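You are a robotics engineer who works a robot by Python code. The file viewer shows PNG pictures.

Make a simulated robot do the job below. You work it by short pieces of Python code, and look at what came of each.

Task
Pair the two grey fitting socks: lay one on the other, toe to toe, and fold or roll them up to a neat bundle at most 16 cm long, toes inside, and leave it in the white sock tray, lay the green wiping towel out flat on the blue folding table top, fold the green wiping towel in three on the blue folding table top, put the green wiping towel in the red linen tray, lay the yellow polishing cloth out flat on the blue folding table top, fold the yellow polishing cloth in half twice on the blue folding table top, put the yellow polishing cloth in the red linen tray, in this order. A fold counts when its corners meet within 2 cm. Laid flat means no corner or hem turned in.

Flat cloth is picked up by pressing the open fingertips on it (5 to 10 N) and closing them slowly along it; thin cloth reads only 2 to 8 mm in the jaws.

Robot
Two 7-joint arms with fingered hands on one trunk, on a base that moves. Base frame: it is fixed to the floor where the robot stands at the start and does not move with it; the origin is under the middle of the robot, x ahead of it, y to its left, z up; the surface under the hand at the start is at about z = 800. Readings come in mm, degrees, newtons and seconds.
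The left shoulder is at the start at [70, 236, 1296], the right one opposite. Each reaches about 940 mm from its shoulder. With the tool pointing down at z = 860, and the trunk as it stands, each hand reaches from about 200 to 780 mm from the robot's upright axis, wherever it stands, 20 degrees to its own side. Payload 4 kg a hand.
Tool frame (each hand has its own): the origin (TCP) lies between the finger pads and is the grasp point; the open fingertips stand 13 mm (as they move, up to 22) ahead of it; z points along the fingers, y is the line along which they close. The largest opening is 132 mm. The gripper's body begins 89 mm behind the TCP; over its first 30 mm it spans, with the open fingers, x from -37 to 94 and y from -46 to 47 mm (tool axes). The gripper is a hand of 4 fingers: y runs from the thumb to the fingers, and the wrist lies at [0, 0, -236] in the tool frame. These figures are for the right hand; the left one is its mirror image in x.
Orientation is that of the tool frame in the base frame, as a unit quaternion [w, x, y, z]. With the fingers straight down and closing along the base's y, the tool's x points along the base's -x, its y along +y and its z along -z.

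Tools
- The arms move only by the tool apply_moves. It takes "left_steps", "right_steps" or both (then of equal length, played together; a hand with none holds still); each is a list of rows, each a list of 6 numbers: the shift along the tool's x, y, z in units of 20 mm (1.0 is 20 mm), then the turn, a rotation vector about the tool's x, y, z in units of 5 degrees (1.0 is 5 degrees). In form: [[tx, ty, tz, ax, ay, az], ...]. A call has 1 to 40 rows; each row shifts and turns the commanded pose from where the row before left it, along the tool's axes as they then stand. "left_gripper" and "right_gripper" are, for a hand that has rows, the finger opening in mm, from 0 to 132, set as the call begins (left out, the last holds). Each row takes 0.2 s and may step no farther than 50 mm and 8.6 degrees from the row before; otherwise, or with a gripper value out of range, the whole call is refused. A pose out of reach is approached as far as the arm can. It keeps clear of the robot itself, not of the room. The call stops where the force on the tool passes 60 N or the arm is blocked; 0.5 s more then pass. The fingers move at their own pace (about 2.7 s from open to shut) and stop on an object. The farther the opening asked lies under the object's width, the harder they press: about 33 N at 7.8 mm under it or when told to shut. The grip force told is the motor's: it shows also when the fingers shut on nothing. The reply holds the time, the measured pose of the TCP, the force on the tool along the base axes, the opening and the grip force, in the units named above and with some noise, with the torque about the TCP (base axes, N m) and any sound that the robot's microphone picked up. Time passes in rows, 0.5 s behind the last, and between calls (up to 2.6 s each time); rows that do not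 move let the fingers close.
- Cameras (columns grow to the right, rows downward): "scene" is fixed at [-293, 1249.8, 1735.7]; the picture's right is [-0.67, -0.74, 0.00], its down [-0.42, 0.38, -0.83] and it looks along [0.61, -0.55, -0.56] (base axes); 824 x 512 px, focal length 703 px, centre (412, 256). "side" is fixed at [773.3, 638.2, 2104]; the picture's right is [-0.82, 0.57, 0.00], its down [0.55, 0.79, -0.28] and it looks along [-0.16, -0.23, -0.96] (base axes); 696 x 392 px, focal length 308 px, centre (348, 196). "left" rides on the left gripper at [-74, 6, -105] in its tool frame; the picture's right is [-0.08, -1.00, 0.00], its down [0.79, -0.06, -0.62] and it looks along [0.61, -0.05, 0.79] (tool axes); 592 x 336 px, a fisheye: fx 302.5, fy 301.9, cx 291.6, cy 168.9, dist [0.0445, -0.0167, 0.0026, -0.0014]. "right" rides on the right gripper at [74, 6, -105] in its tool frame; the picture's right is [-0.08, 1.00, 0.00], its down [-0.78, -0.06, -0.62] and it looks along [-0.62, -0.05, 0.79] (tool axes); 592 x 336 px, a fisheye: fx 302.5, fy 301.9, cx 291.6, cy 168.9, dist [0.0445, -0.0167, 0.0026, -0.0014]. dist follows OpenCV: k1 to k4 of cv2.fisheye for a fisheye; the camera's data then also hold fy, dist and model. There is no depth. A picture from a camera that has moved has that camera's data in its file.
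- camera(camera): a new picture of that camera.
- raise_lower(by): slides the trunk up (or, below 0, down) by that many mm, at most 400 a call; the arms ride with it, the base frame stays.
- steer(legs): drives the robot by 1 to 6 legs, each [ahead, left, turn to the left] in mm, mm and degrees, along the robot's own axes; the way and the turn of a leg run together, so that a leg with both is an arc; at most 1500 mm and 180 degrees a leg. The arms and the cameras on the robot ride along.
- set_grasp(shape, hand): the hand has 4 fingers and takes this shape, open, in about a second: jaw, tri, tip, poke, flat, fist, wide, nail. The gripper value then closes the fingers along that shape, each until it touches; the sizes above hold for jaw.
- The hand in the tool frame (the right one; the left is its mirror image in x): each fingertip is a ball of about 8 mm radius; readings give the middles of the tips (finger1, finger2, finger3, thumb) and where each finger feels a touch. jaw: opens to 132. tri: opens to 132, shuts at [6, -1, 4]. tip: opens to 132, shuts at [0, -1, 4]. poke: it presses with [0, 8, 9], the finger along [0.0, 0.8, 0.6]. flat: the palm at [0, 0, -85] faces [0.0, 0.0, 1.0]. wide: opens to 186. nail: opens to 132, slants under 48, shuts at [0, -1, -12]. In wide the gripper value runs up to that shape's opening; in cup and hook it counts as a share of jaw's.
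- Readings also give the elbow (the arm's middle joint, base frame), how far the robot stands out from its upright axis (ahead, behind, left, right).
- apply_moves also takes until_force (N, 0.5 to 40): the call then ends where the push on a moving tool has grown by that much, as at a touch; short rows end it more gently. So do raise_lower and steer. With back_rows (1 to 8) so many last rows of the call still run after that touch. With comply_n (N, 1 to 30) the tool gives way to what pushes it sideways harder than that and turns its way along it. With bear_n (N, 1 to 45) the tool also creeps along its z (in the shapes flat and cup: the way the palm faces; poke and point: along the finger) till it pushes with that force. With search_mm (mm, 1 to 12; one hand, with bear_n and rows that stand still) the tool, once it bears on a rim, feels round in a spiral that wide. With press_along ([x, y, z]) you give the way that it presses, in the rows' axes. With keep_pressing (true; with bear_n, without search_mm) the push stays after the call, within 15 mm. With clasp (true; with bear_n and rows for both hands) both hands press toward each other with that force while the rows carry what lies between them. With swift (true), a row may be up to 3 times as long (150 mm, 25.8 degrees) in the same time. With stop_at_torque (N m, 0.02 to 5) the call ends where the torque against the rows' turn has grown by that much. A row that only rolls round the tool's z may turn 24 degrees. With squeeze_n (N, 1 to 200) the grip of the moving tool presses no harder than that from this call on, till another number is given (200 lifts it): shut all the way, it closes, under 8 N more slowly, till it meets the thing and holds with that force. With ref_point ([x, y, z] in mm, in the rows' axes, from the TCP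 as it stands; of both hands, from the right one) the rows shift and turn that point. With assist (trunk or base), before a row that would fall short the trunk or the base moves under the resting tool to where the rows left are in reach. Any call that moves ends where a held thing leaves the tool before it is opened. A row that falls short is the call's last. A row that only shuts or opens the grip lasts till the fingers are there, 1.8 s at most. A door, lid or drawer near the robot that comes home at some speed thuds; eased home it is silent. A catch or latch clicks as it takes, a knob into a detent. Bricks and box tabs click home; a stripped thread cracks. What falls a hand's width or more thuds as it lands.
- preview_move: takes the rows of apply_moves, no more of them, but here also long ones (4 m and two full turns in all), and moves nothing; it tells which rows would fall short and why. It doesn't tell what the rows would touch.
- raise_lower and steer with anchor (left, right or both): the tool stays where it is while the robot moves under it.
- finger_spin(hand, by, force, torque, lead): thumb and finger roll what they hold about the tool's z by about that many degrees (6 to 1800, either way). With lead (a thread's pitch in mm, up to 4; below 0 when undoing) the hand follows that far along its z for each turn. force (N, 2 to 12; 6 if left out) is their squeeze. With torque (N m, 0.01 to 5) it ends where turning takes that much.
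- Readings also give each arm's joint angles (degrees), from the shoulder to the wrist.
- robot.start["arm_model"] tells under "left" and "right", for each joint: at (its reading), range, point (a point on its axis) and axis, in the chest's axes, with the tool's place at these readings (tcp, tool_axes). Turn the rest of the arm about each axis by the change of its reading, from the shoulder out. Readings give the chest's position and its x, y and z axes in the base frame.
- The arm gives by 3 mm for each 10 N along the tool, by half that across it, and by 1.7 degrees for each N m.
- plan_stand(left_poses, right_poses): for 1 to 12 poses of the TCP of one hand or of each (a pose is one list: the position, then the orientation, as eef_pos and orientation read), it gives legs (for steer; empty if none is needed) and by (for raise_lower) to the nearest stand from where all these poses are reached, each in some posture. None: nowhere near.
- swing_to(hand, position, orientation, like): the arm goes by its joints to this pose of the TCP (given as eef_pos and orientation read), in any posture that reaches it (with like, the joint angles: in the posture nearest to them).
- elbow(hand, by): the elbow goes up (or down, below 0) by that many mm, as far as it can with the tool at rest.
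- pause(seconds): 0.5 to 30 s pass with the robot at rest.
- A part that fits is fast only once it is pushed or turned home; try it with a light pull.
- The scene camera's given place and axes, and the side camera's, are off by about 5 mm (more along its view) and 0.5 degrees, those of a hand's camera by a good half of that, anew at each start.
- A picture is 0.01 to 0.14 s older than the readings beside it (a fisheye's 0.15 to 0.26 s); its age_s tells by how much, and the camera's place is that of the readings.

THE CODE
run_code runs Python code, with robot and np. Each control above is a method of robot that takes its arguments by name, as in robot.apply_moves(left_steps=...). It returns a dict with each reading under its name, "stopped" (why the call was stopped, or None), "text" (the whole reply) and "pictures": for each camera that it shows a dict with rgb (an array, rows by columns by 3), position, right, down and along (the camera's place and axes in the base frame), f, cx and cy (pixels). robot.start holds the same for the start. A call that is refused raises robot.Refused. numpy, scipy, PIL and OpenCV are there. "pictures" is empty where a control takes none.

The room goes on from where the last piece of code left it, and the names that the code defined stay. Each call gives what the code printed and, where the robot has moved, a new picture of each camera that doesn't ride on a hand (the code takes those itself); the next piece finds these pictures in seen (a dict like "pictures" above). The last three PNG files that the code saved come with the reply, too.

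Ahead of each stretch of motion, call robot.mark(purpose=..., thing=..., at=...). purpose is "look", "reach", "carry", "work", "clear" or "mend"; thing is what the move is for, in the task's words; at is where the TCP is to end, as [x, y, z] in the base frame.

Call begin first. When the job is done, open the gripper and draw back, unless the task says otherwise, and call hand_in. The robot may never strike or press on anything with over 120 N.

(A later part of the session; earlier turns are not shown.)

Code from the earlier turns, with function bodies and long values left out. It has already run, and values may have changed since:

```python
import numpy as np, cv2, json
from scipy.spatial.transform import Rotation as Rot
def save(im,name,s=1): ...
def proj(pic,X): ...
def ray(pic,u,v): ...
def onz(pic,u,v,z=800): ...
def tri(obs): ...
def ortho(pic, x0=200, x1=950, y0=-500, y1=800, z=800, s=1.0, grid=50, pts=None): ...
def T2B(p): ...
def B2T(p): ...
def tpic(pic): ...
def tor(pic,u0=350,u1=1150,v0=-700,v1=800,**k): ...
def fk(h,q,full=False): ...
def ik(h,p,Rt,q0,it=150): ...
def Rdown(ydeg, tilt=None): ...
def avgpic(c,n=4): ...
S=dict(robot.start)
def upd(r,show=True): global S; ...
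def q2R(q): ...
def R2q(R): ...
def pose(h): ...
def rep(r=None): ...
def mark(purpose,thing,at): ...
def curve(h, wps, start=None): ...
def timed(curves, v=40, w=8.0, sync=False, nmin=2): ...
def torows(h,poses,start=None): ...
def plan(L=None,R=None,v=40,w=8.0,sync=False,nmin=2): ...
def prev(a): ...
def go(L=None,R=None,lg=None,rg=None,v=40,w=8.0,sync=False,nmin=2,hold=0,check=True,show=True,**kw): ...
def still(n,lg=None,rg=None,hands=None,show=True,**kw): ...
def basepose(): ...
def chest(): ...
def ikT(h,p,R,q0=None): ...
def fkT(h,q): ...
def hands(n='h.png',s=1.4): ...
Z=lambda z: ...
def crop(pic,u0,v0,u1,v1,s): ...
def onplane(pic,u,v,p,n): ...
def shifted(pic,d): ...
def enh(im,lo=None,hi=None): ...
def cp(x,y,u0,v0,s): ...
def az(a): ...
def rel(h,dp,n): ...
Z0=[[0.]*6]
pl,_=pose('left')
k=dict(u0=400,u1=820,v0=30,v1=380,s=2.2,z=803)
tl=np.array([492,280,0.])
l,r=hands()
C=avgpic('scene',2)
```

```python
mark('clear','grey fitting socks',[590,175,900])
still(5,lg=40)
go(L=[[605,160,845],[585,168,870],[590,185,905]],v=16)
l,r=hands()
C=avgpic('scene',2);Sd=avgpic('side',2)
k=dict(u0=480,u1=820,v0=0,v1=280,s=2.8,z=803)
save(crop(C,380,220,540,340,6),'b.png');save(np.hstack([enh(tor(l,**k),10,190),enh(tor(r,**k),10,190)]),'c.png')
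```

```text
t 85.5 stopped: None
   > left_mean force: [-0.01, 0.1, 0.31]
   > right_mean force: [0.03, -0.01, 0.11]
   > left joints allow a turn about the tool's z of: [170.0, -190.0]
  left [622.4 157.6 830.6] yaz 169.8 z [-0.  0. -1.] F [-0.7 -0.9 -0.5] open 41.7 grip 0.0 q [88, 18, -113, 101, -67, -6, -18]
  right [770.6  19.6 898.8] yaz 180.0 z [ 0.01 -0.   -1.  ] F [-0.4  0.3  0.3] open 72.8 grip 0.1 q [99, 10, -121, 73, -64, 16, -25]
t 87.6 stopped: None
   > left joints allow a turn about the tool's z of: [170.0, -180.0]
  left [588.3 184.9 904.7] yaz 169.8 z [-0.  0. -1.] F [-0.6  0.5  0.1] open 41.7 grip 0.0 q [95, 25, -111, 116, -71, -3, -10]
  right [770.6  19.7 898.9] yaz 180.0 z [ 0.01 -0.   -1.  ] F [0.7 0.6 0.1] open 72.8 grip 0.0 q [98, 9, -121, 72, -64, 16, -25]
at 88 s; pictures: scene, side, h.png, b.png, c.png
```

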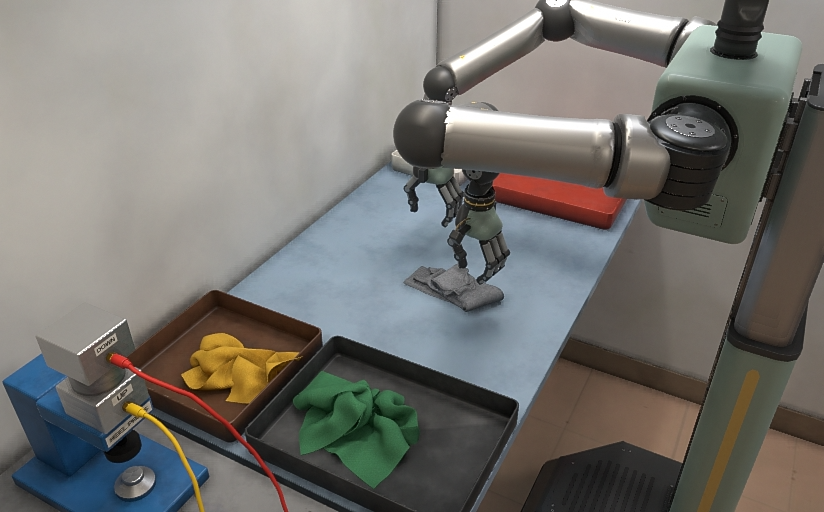

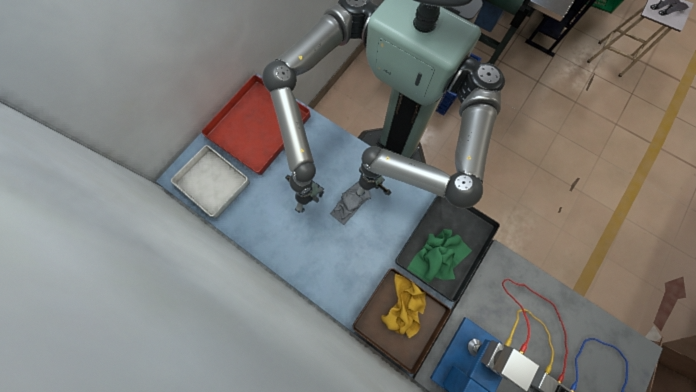

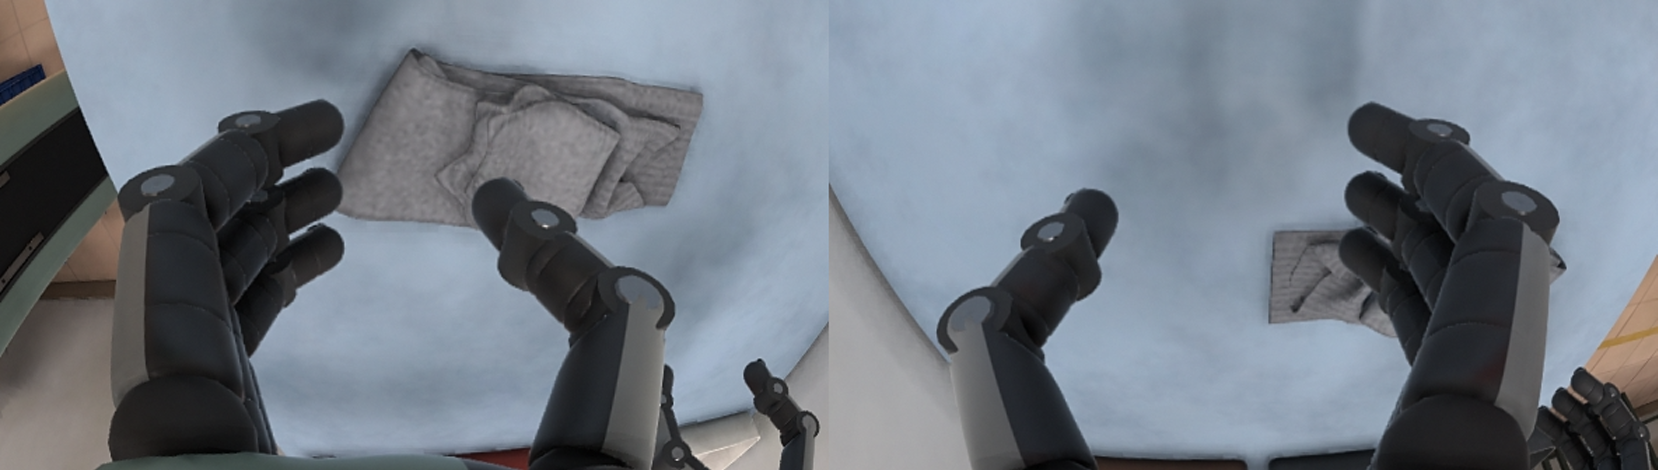

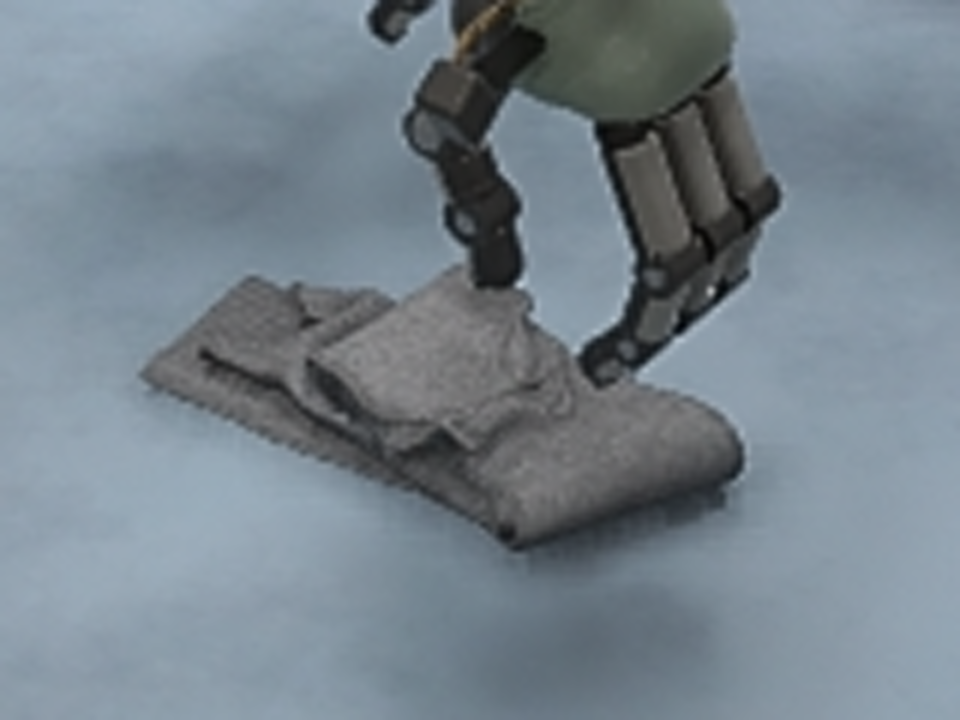

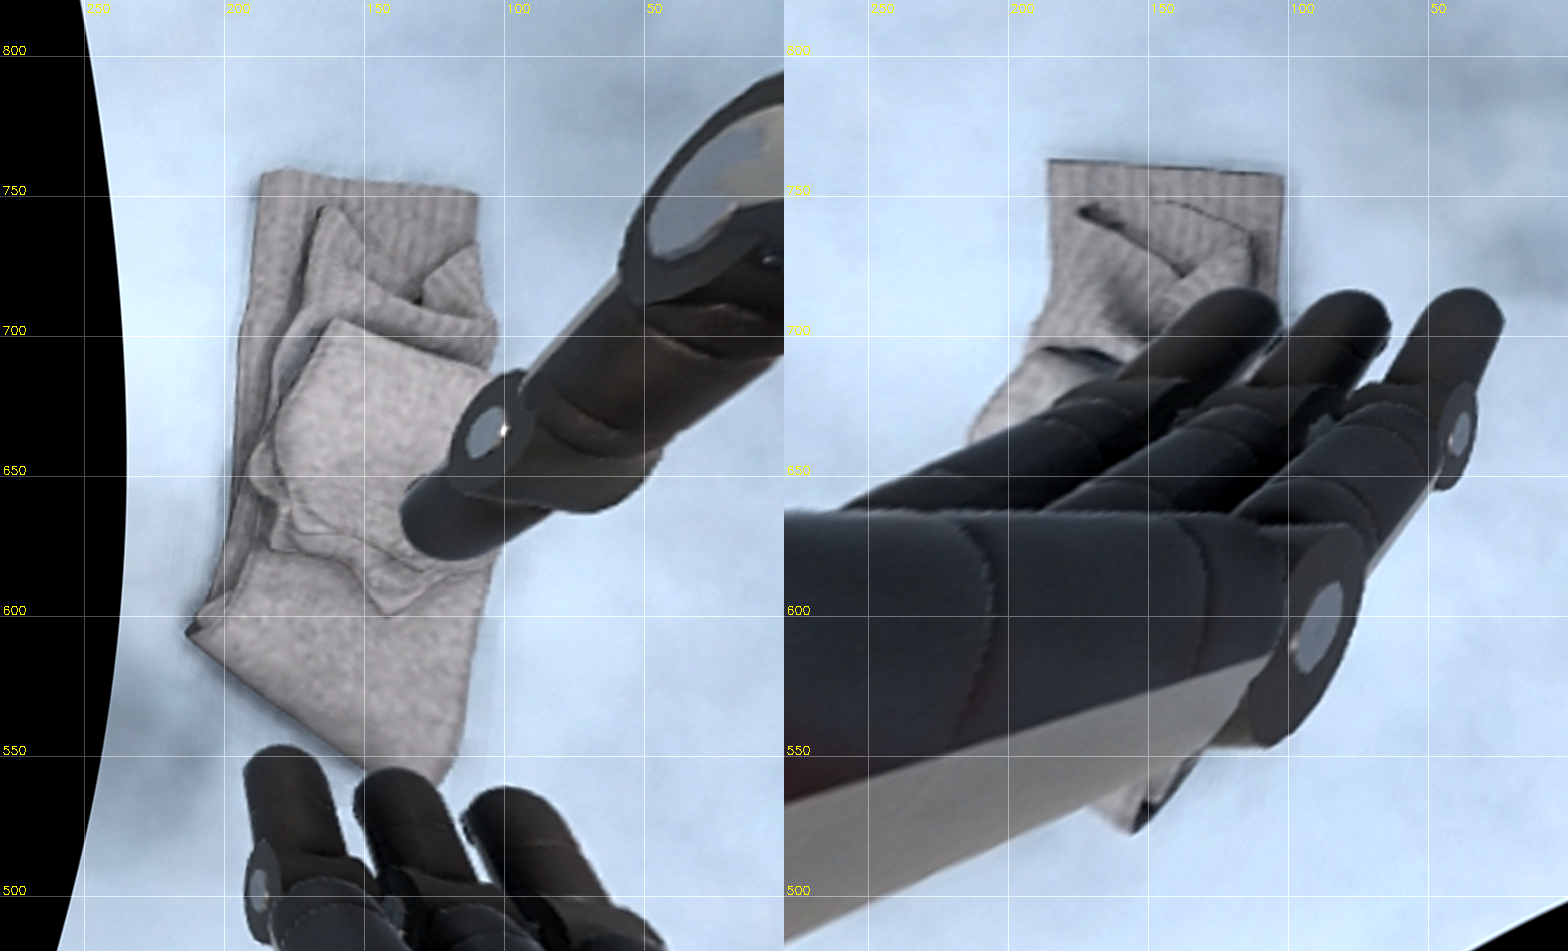

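```python
def Rt(yaz,pitch=0,roll=0):
    # pitch>0: tool z leans toward the fingers' side (+y), which lowers the thumb; roll about tool y
    return Rdown(yaz)@Rot.from_euler('x',-pitch,degrees=True).as_matrix()@Rot.from_euler('y',roll,degrees=True).as_matrix()
print(np.round(Rt(180,8),2))
tl=np.array([733,143,0.])
mark('reach','grey fitting socks (cuffs)',tl+Z(817))
go(L=[([690,155,885],Rt(175,5)),(tl+Z(848),Rt(175,8)),tl+Z(820)],R=[[700,-30,920]],lg=26,v=20,show=False)
still(4,hands=['left'],bear_n=7);print(S['left_ft_torque'],S['left_fingertips'])
l0,r0=hands('h0.png')
still(5,lg=0,bear_n=7,squeeze_n=12)
print(S['left_fingertips'])
l,r=hands()
```

```text
[[-0.   -0.99 -0.14]
 [-1.    0.    0.  ]
 [ 0.    0.14 -0.99]]
t 91.1 stopped: None
   > left_mean force: [0.44, 0.31, 4.65]
   > right_mean force: [0.18, 0.06, -0.1]
   > left joints allow a turn about the tool's z of: [150.0, -220.0]
  left [734.5 143.  819.5] yaz 174.9 z [-0.14  0.02 -0.99] F [ 0.4 -0.3  6.5] open 26.2 grip 0.0 q [86, 2, -118, 58, -68, 17, -36]
  right [700.9 -30.7 919.3] yaz 180.0 z [ 0.01 -0.   -1.  ] F [ 1.7 -0.1 -0.3] open 72.8 grip 0.0 q [102, 23, -118, 96, -66, 8, -18]
[0.03, -0.14, 0.03] [[-23.4, 21.1, 5.3], [-0.3, 21.0, 5.3], [23.9, 21.4, 5.6], [-0.3, -21.9, 2.7]]
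t 92.8 stopped: None
   > left_mean force: [0.77, 0.18, 6.29]
   > right_mean force: [0.06, -0.07, 0.05]
   > left joints allow a turn about the tool's z of: [150.0, -220.0]
  left [734.1 142.8 819. ] yaz 174.9 z [-0.14  0.01 -0.99] F [0.9 0.  7.7] open 0.1 grip 11.6 q [86, 2, -118, 58, -68, 18, -36]
  right [700.9 -30.7 919.2] yaz 180.0 z [ 0.01 -0.   -1.  ] F [-0.1 -0.7  0.2] open 72.8 grip 0.1 q [102, 23, -118, 96, -66, 8, -18]
[[-22.5, 1.5, 5.1], [-0.6, 7.4, 6.2], [21.8, 3.6, 4.5], [0.0, -9.9, 3.4]]
at 93 s; pictures: scene, side, h0.png, h.png
```

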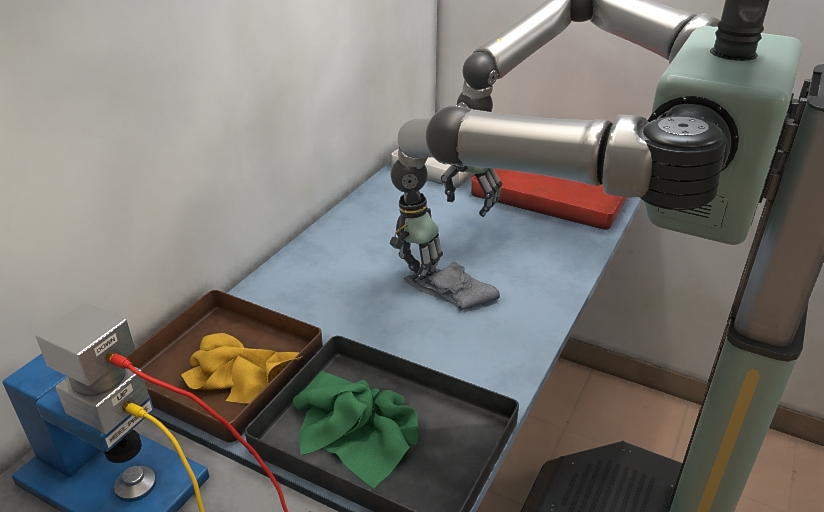

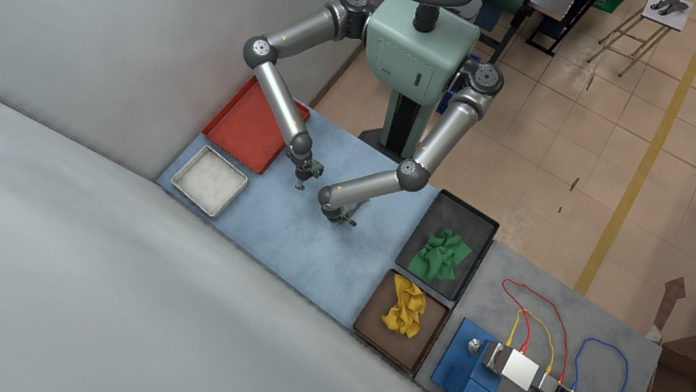

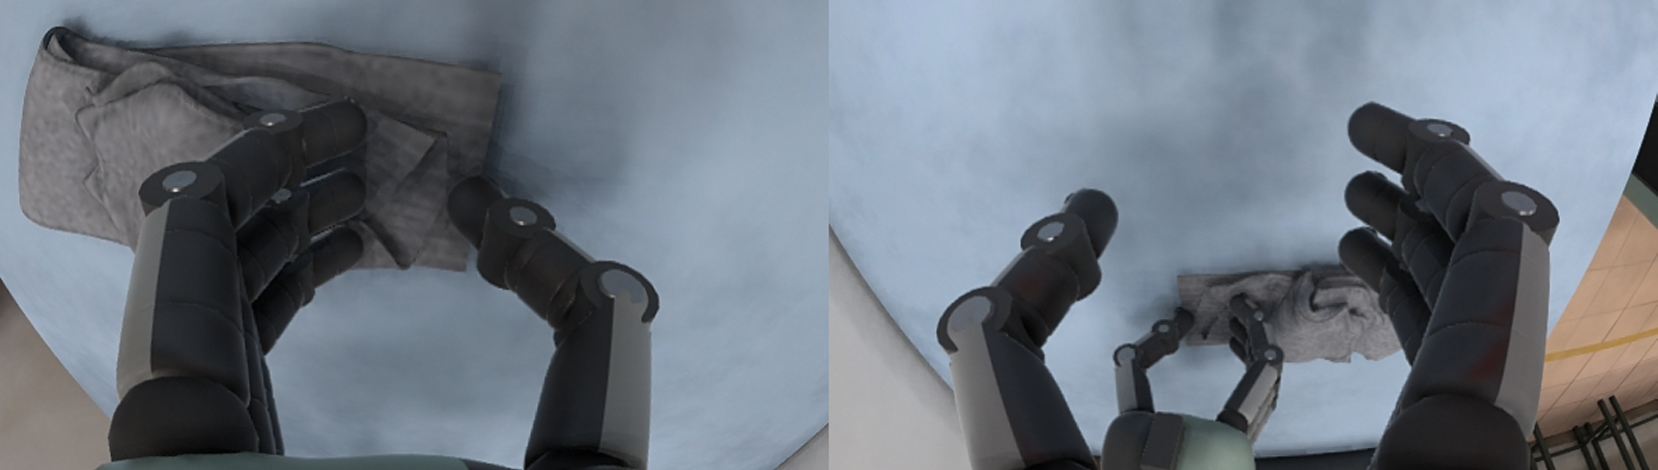

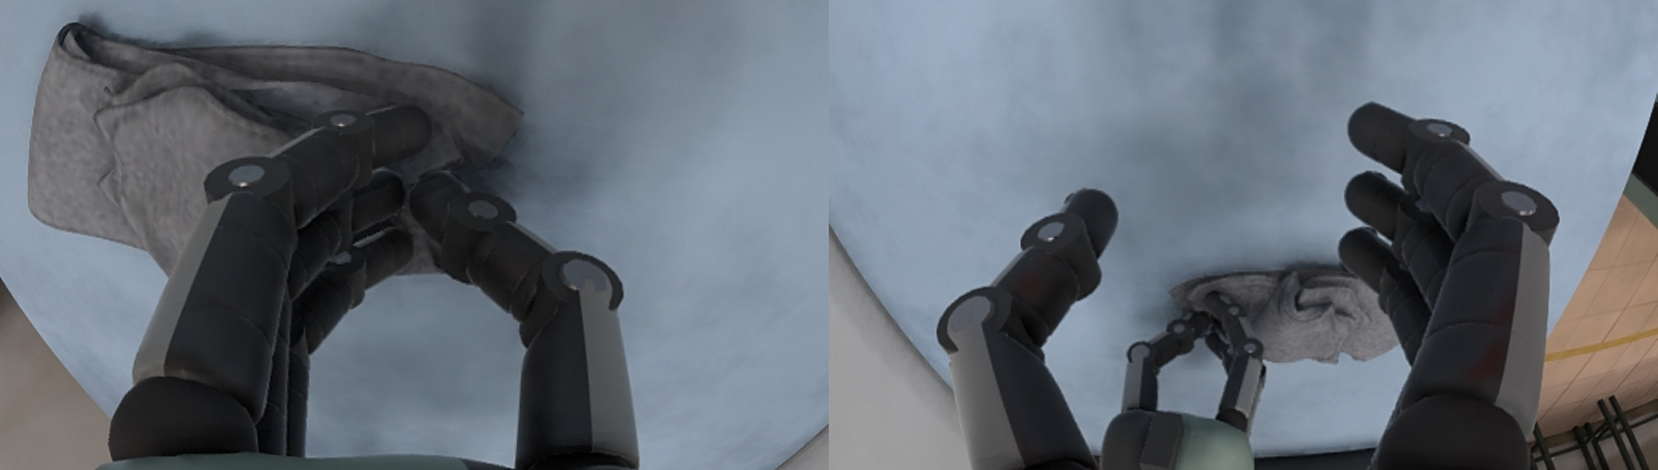

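```python
mark('work','grey fitting socks (fold the cuffs over the toes)',[585,158,845])
go(L=[[730,143,845],([705,146,882],Rt(175,0))],v=14)
l,r=hands()
C=avgpic('scene',2);save(crop(C,380,220,540,340,6),'b.png')
```

```text
t 94.9 stopped: None
   > left joints allow a turn about the tool's z of: [170.0, -200.0]
  left [703.6 145.8 878.9] yaz 175.1 z [-0.01  0.   -1.  ] F [-1.1 -1.   0. ] open 0.1 grip 11.3 q [92, 13, -112, 85, -69, 4, -23]
  right [701.2 -30.5 919.2] yaz 180.0 z [ 0.01 -0.   -1.  ] F [-0.5 -1.   0.9] open 72.8 grip 0.1 q [102, 23, -118, 96, -66, 8, -18]
at 95 s; pictures: scene, side, h.png, b.png
```

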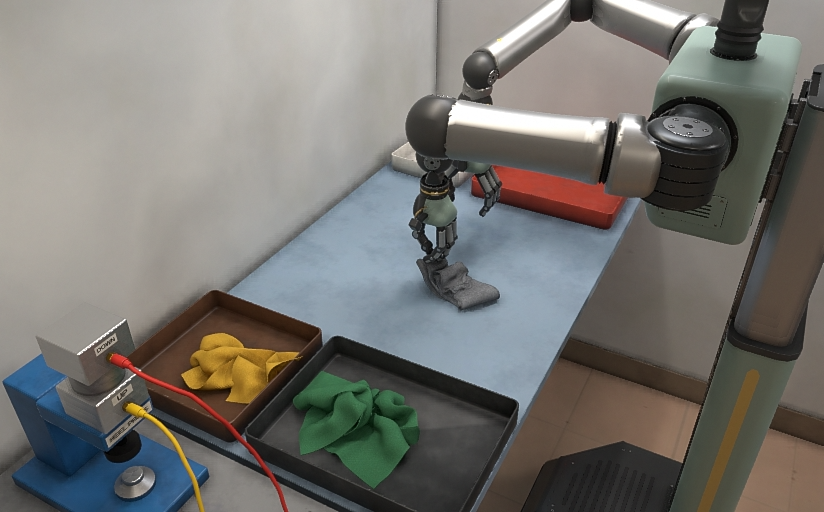

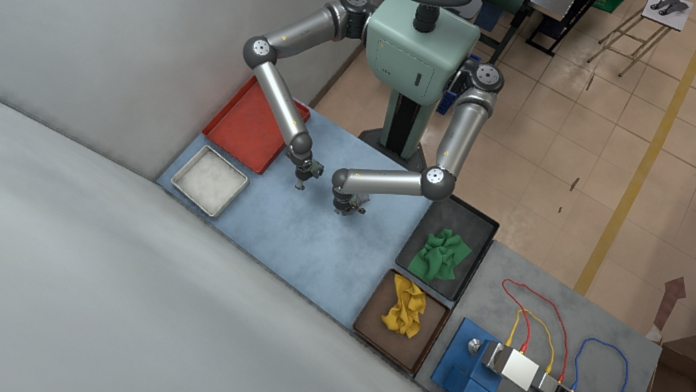

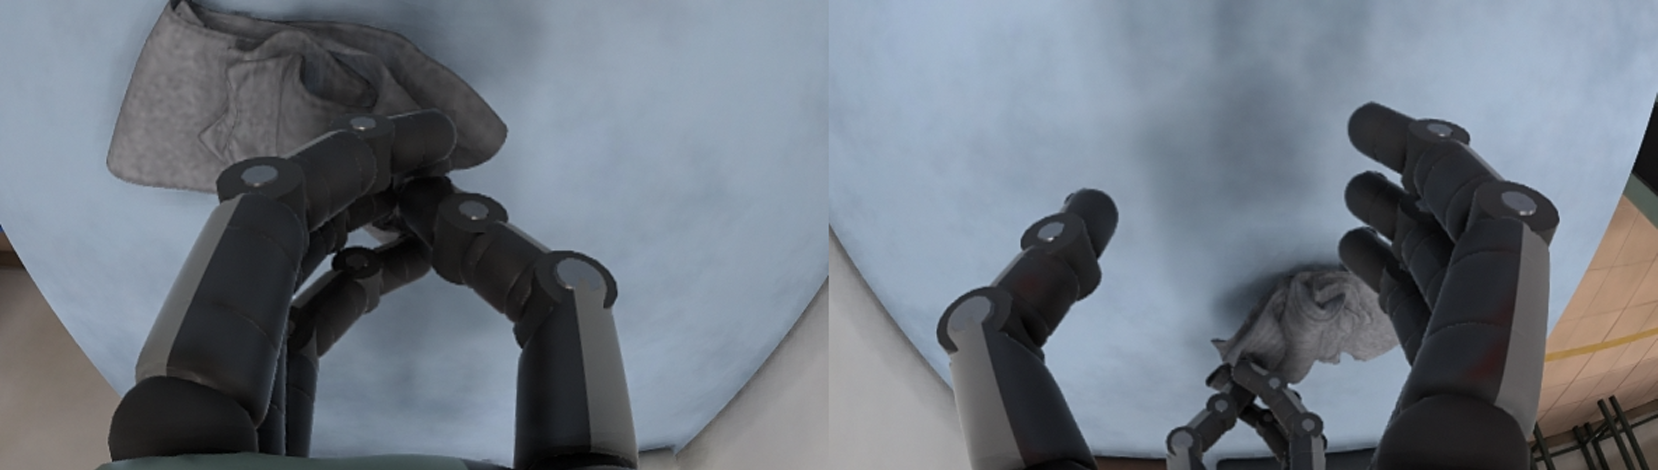

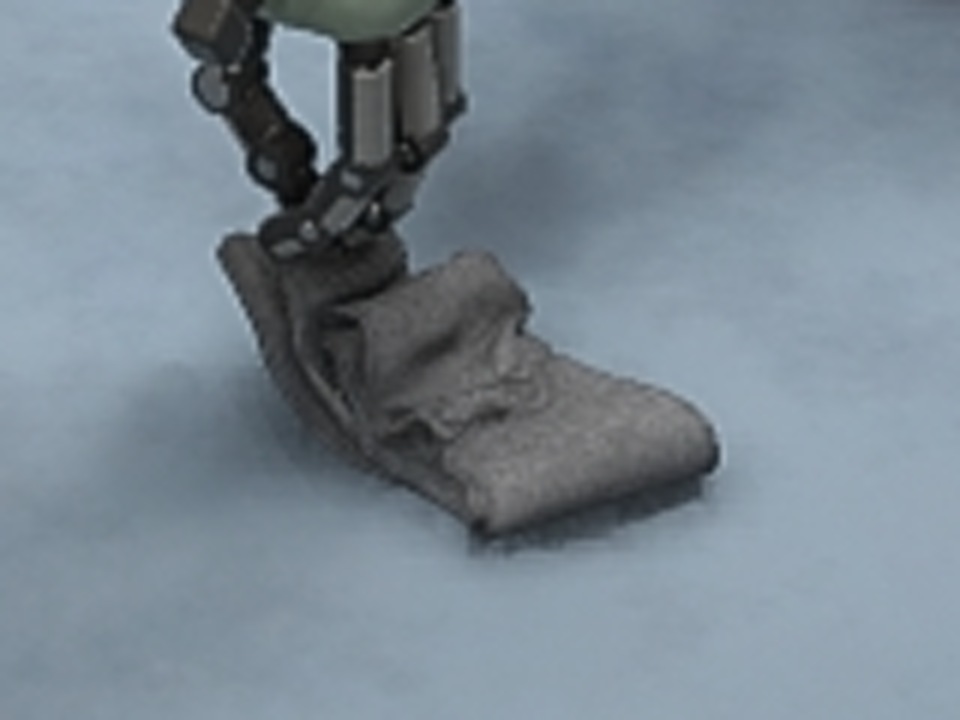

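```python
go(L=[[665,150,905],([620,154,892],Rt(172,-18)),([585,158,852],Rt(170,-30))],v=14)
l,r=hands()
C=avgpic('scene',2);save(crop(C,400,220,560,340,6),'b.png')
```

```text
t 97.8 stopped: None
   > left joints allow a turn about the tool's z of: [190.0, -170.0]
  left [583.7 157.7 850.8] yaz 170.4 z [ 0.5  -0.08 -0.86] F [ 0.3 -0.3  0.6] open 0.1 grip 12.2 q [87, 16, -122, 126, -69, -52, 10]
  right [701.3 -30.4 919.4] yaz 180.0 z [ 0.01 -0.   -1.  ] F [-0.2  0.2 -0.1] open 72.8 grip 0.0 q [102, 23, -118, 96, -65, 8, -18]
at 98 s; pictures: scene, side, h.png, b.png
```

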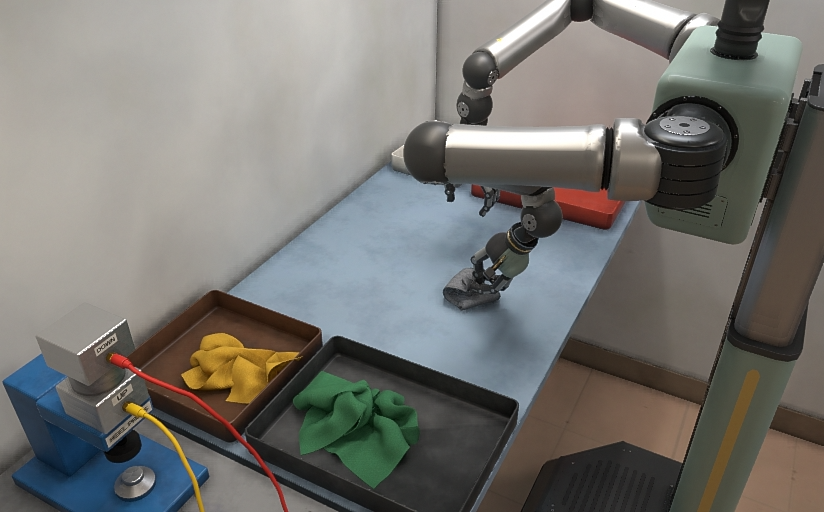

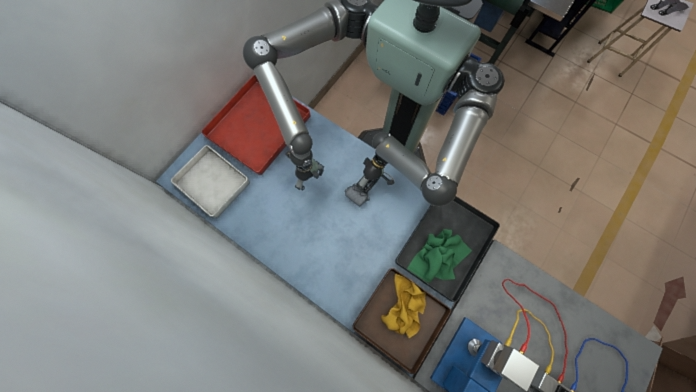

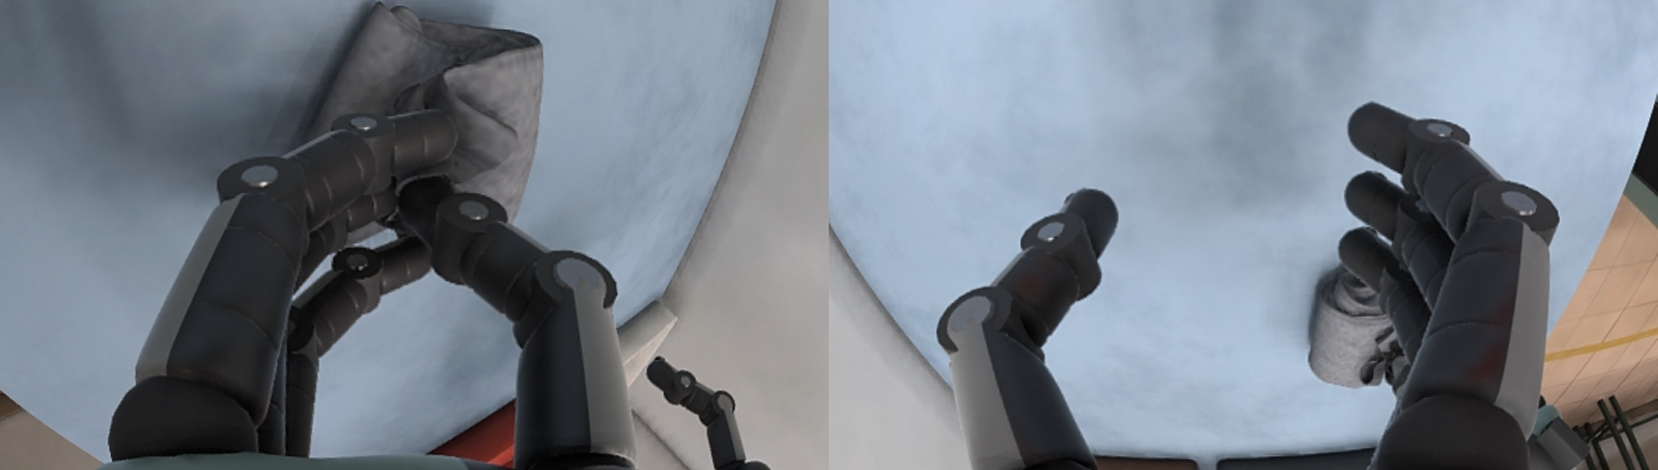

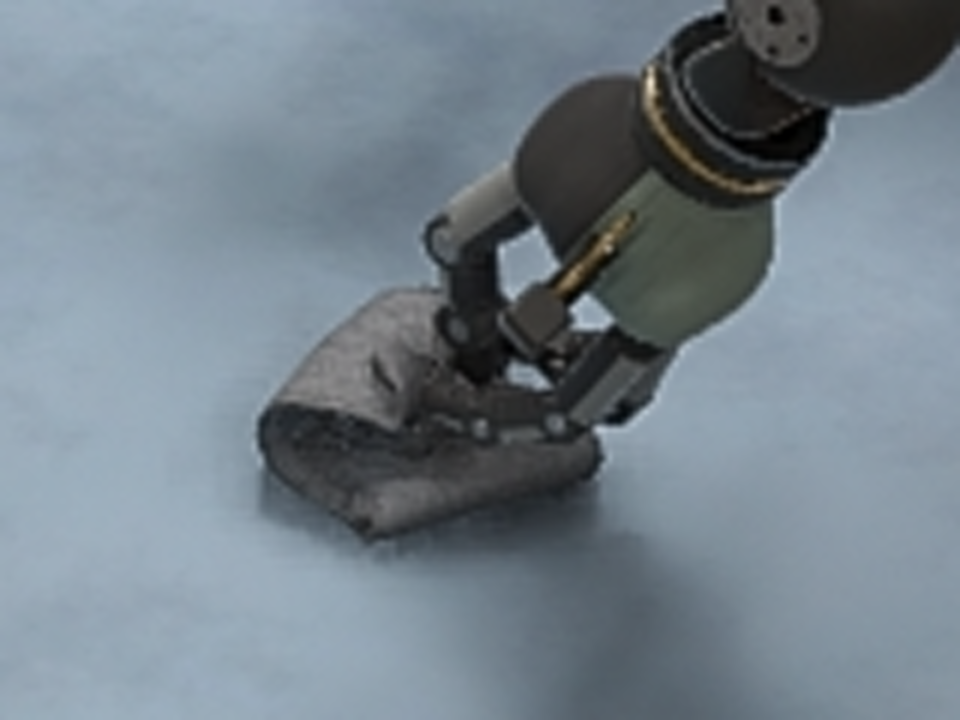

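```python
go(L=[[574,160,843]],v=8,show=False)
mark('clear','grey fitting socks',[540,330,960])
still(4,lg=30)
go(L=[[550,164,855],([525,200,905],Rt(172,-22)),([540,330,960],Rt(180,0))],v=28)
l,r=hands()
C=avgpic('scene',3);Sd=avgpic('side',3);Sd2=shifted(Sd,[6,8,0])
k=dict(u0=480,u1=720,v0=40,v1=280,s=3,z=815)
save(crop(C,420,240,530,330,8),'b.png');save(np.hstack([enh(tor(Sd2,**k),10,190),enh(tor(l,**k),10,190)]),'c.png')
```

```text
t 100.4 stopped: None
   > left_mean force: [-0.03, 0.12, 0.05]
   > right_mean force: [0.12, -0.04, -0.2]
   > left joints allow a turn about the tool's z of: [190.0, -170.0]
  left [575.7 161.  843. ] yaz 170.3 z [ 0.5  -0.08 -0.86] F [-0.7 -0.2 -0.4] open 30.3 grip 0.0 q [86, 16, -124, 126, -69, -53, 11]
  right [701.2 -30.4 919.1] yaz 180.0 z [ 0.01 -0.   -1.  ] F [-0.6  0.   0.6] open 72.8 grip 0.1 q [102, 23, -118, 96, -65, 8, -18]
t 103.0 stopped: None
   > left joints allow a turn about the tool's z of: [160.0, -180.0]
  left [540.1 331.5 960.5] yaz 179.7 z [-0. -0. -1.] F [ 0.4 -0.3  0. ] open 30.0 grip 0.1 q [112, 52, -121, 136, -71, 0, -10]
  right [701.4 -28.5 919.3] yaz 180.0 z [ 0. -0. -1.] F [ 0.4 -0.4  0.5] open 72.8 grip 0.0 q [102, 23, -118, 96, -65, 8, -18]
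at 103 s; pictures: scene, side, h.png, b.png, c.png
```

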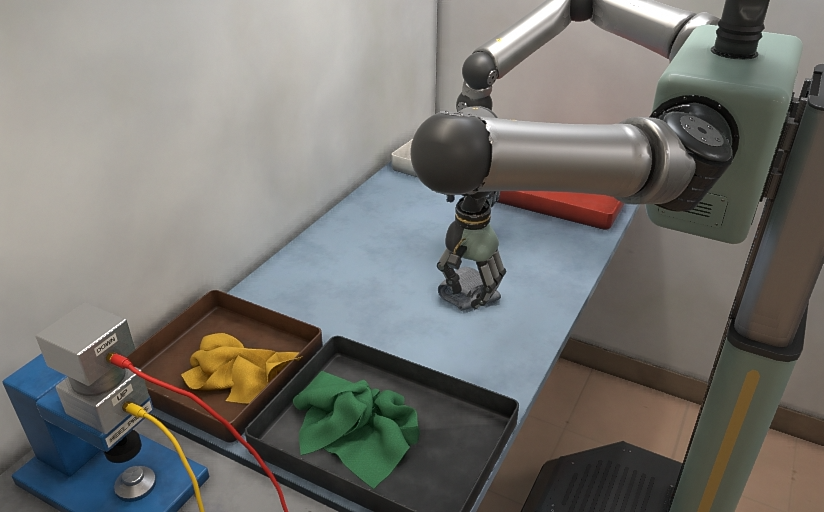

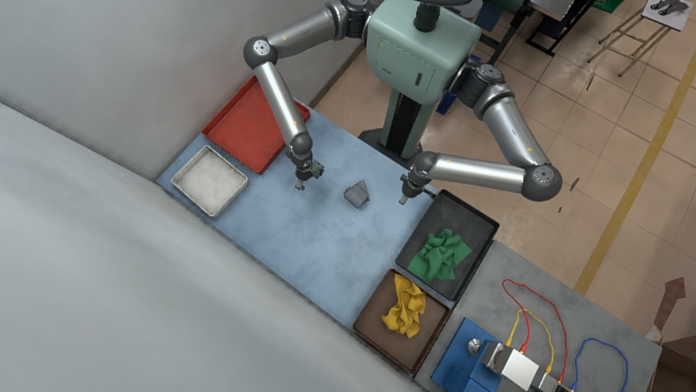

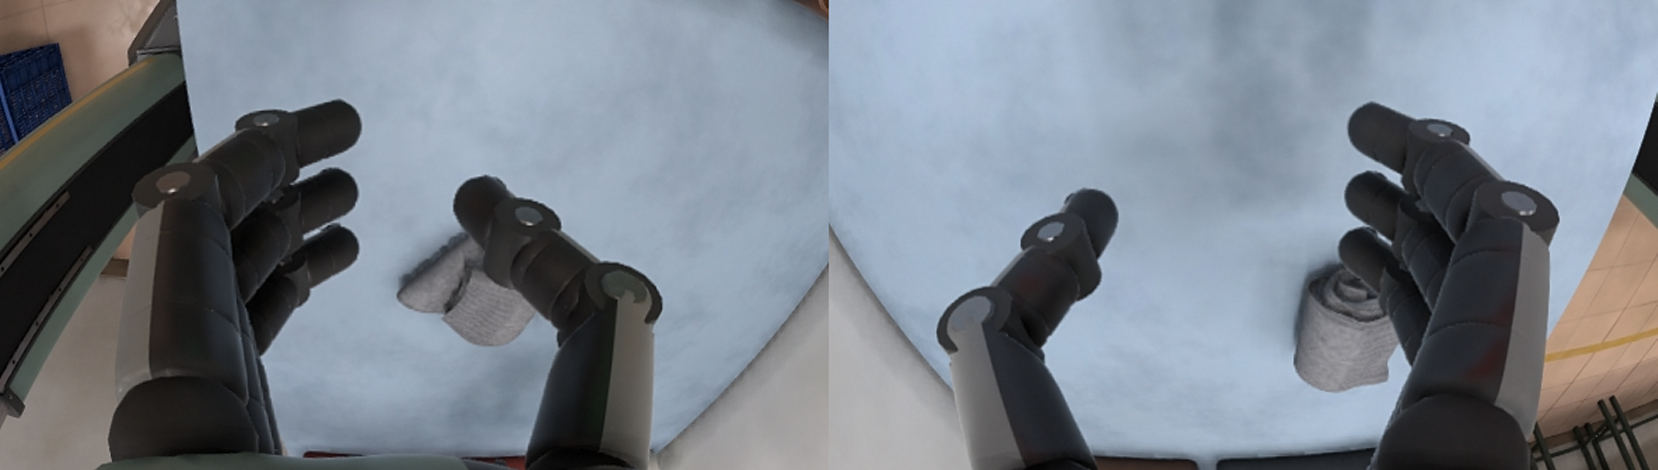

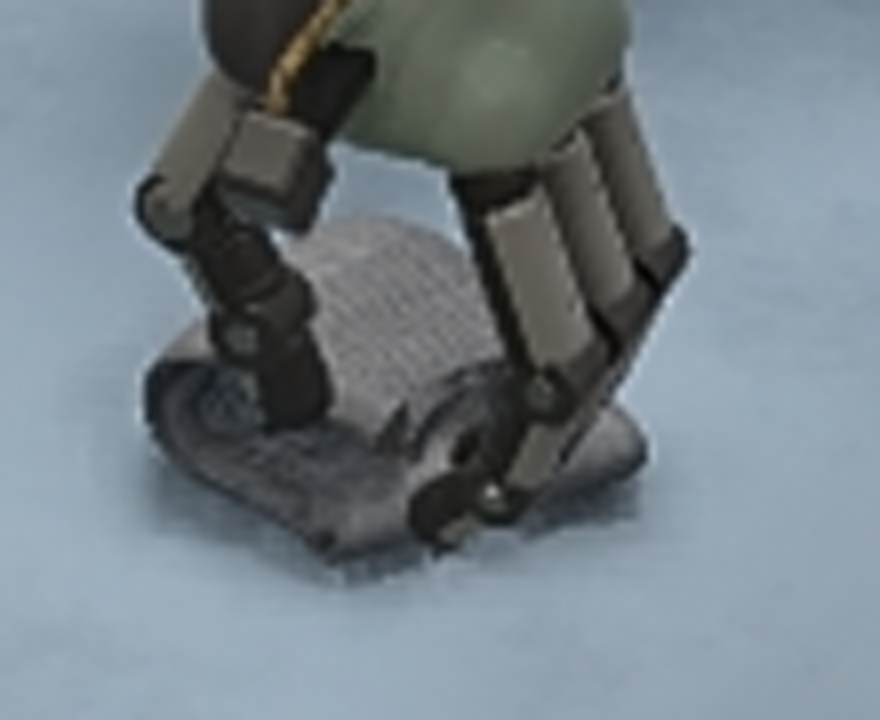

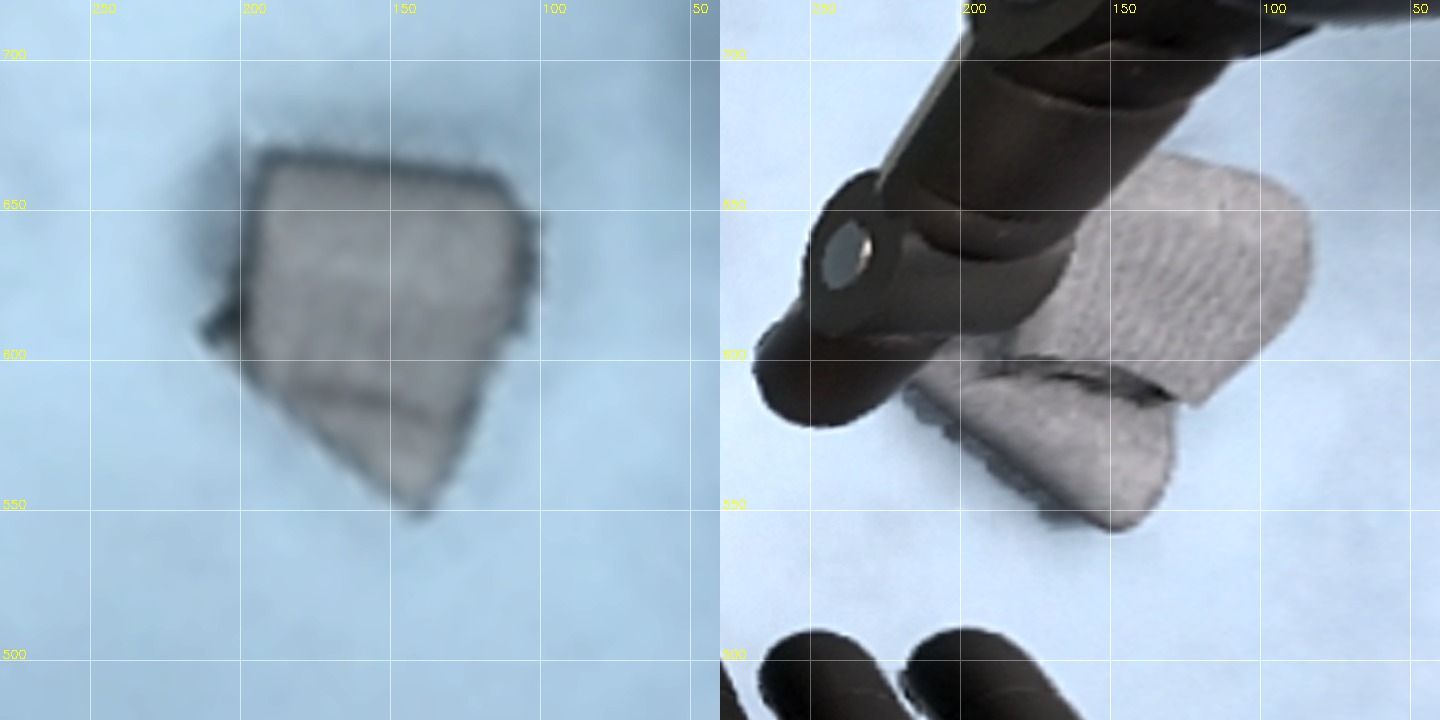

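```python
def Rlean(yaz,laz,ang):
    # tool down with closing axis at yaz, then fingers lean toward azimuth laz by ang
    ax=np.cross([0,0,-1.],az(laz));return Rot.from_rotvec(ax*np.radians(ang)).as_matrix()@Rdown(yaz)
for ang in [15,20,25]:
    q,e_,ea=ikT('right',[915,-385,828],Rlean(250,-20,ang),[90,20,-115,50,-60,0,-90]);print(ang,np.round(q),round(e_),np.round(fkT('right',q)[2][3]))
tr=np.array([622,154,0.])
mark('reach','grey fitting socks (bundle)',tr+Z(817))
go(R=[([640,115,900],Rdown(160)),(tr+Z(865),Rdown(157)),tr+Z(817)],rg=126,v=22)
l0,r0=hands('h0.png')
```

```text
15 [  76.   18. -145.   11.  -25.   46. -117.] 56 [ 553. -233. 1189.]
20 [  79.   25. -128.   23.  -41.   22. -141.] 0 [ 550. -265. 1213.]
25 [  80.   33. -117.   38.  -41.    5. -144.] 0 [ 532. -309. 1226.]
t 106.3 stopped: None
   > right joints allow a turn about the tool's z of: [160.0, -210.0]
  left [539.9 331.7 960.3] yaz 179.5 z [-0. -0. -1.] F [ 0.4 -0.5 -0.4] open 30.0 grip 0.2 q [113, 52, -122, 136, -71, 1, -10]
  right [622.9 154.1 815.8] yaz 157.2 z [-0.  0. -1.] F [-0.5  0.5 -0.1] open 126.0 grip 0.1 q [87, -2, -116, 84, -64, -1, 20]
at 106 s; pictures: scene, side, h0.png
```

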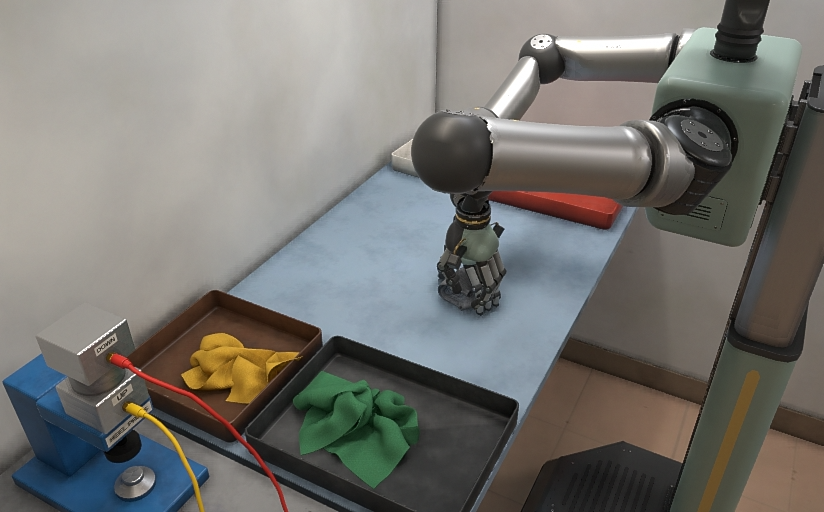

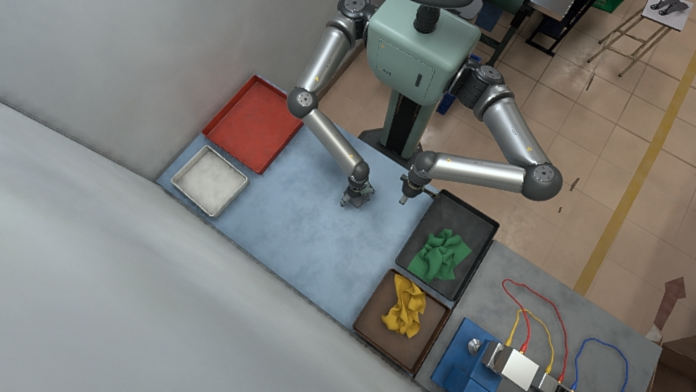

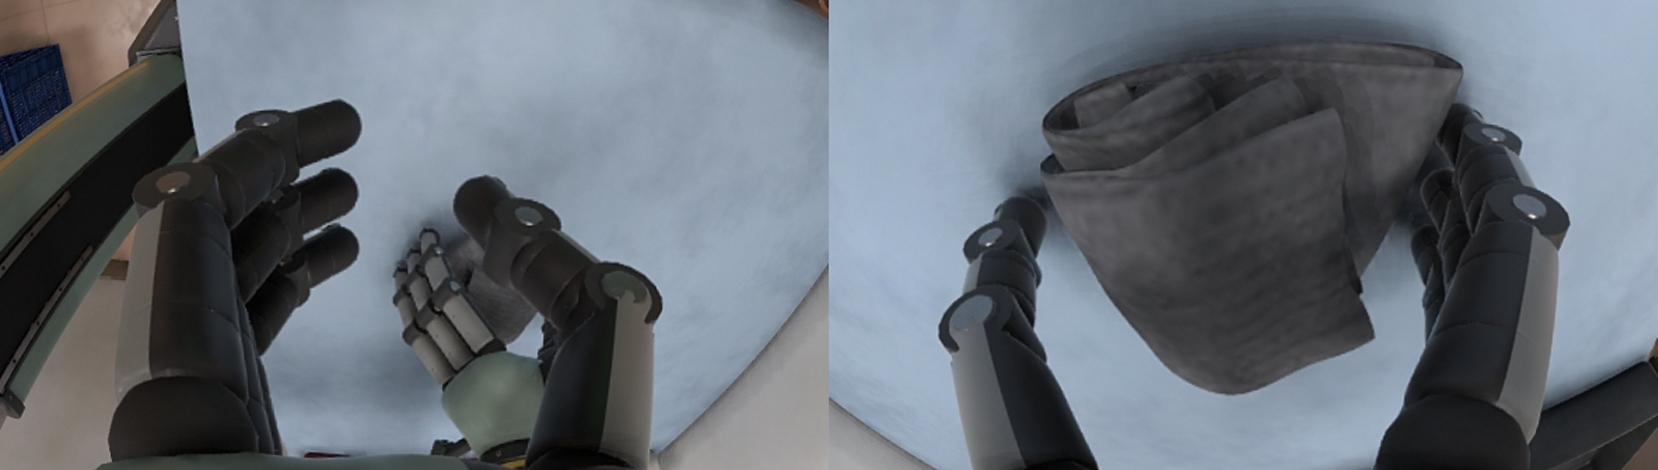

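```python
still(8,rg=45,squeeze_n=8)
print(S['right_fingertips'])
l0,r0=hands('h0.png')
```

```text
t 108.9 stopped: None
   > left_mean force: [0.05, 0.18, -0.07]
   > right_mean force: [-0.02, -0.25, 0.33]
   > right joints allow a turn about the tool's z of: [160.0, -210.0]
  left [539.9 331.7 960.3] yaz 179.5 z [-0. -0. -1.] F [ 0.1  0.6 -0.6] open 30.0 grip 0.1 q [113, 52, -122, 136, -71, 1, -10]
  right [622.9 154.1 816. ] yaz 157.2 z [-0.  0. -1.] F [-0.7  0.9  0.9] open 37.3 grip 2.4 q [87, -2, -116, 84, -64, -1, 20]
[[23.5, 22.8, 4.7], [0.3, 22.1, 4.4], [-23.1, 21.0, 5.3], [0.7, -31.0, 3.1]]
at 109 s; pictures: scene, side, h0.png
```

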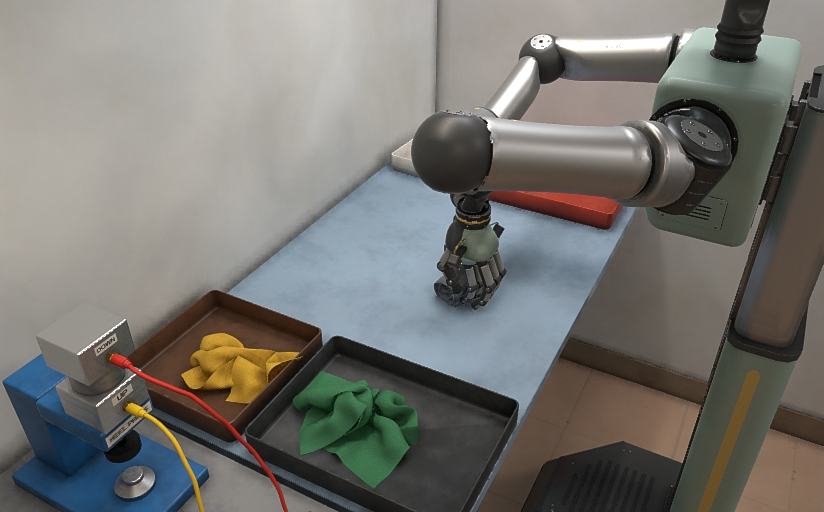

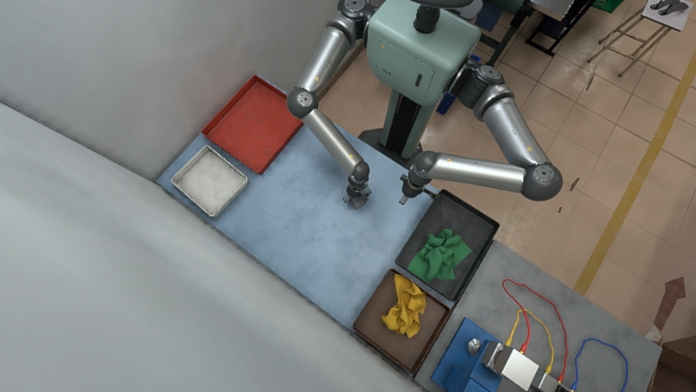

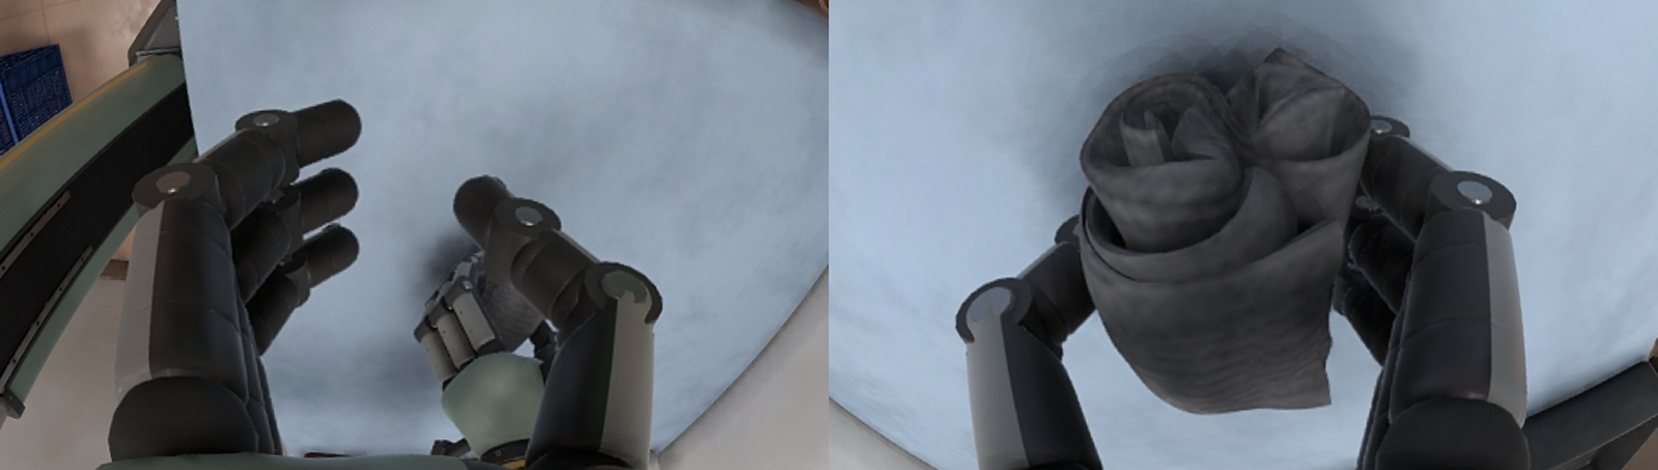

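```python
mark('carry','grey fitting socks (bundle) to the white sock tray',[915,-385,828])
still(2,rg=30,show=False)
go(R=[[624,152,845],([650,100,900],Rdown(168))],v=16)
l0,r0=hands('h0.png')
```

```text
t 112.0 stopped: None
   > right joints allow a turn about the tool's z of: [170.0, -200.0]
  left [540.  331.6 960.3] yaz 179.5 z [-0. -0. -1.] F [ 0.2 -0.5 -0.2] open 30.0 grip 0.2 q [112, 51, -122, 136, -70, 0, -10]
  right [647.8  98.4 900.9] yaz 167.7 z [ 0.  0. -1.] F [ 0.3  0.1 -0.4] open 25.9 grip 0.2 q [96, 8, -113, 94, -68, 4, 8]
at 112 s; pictures: scene, side, h0.png
```

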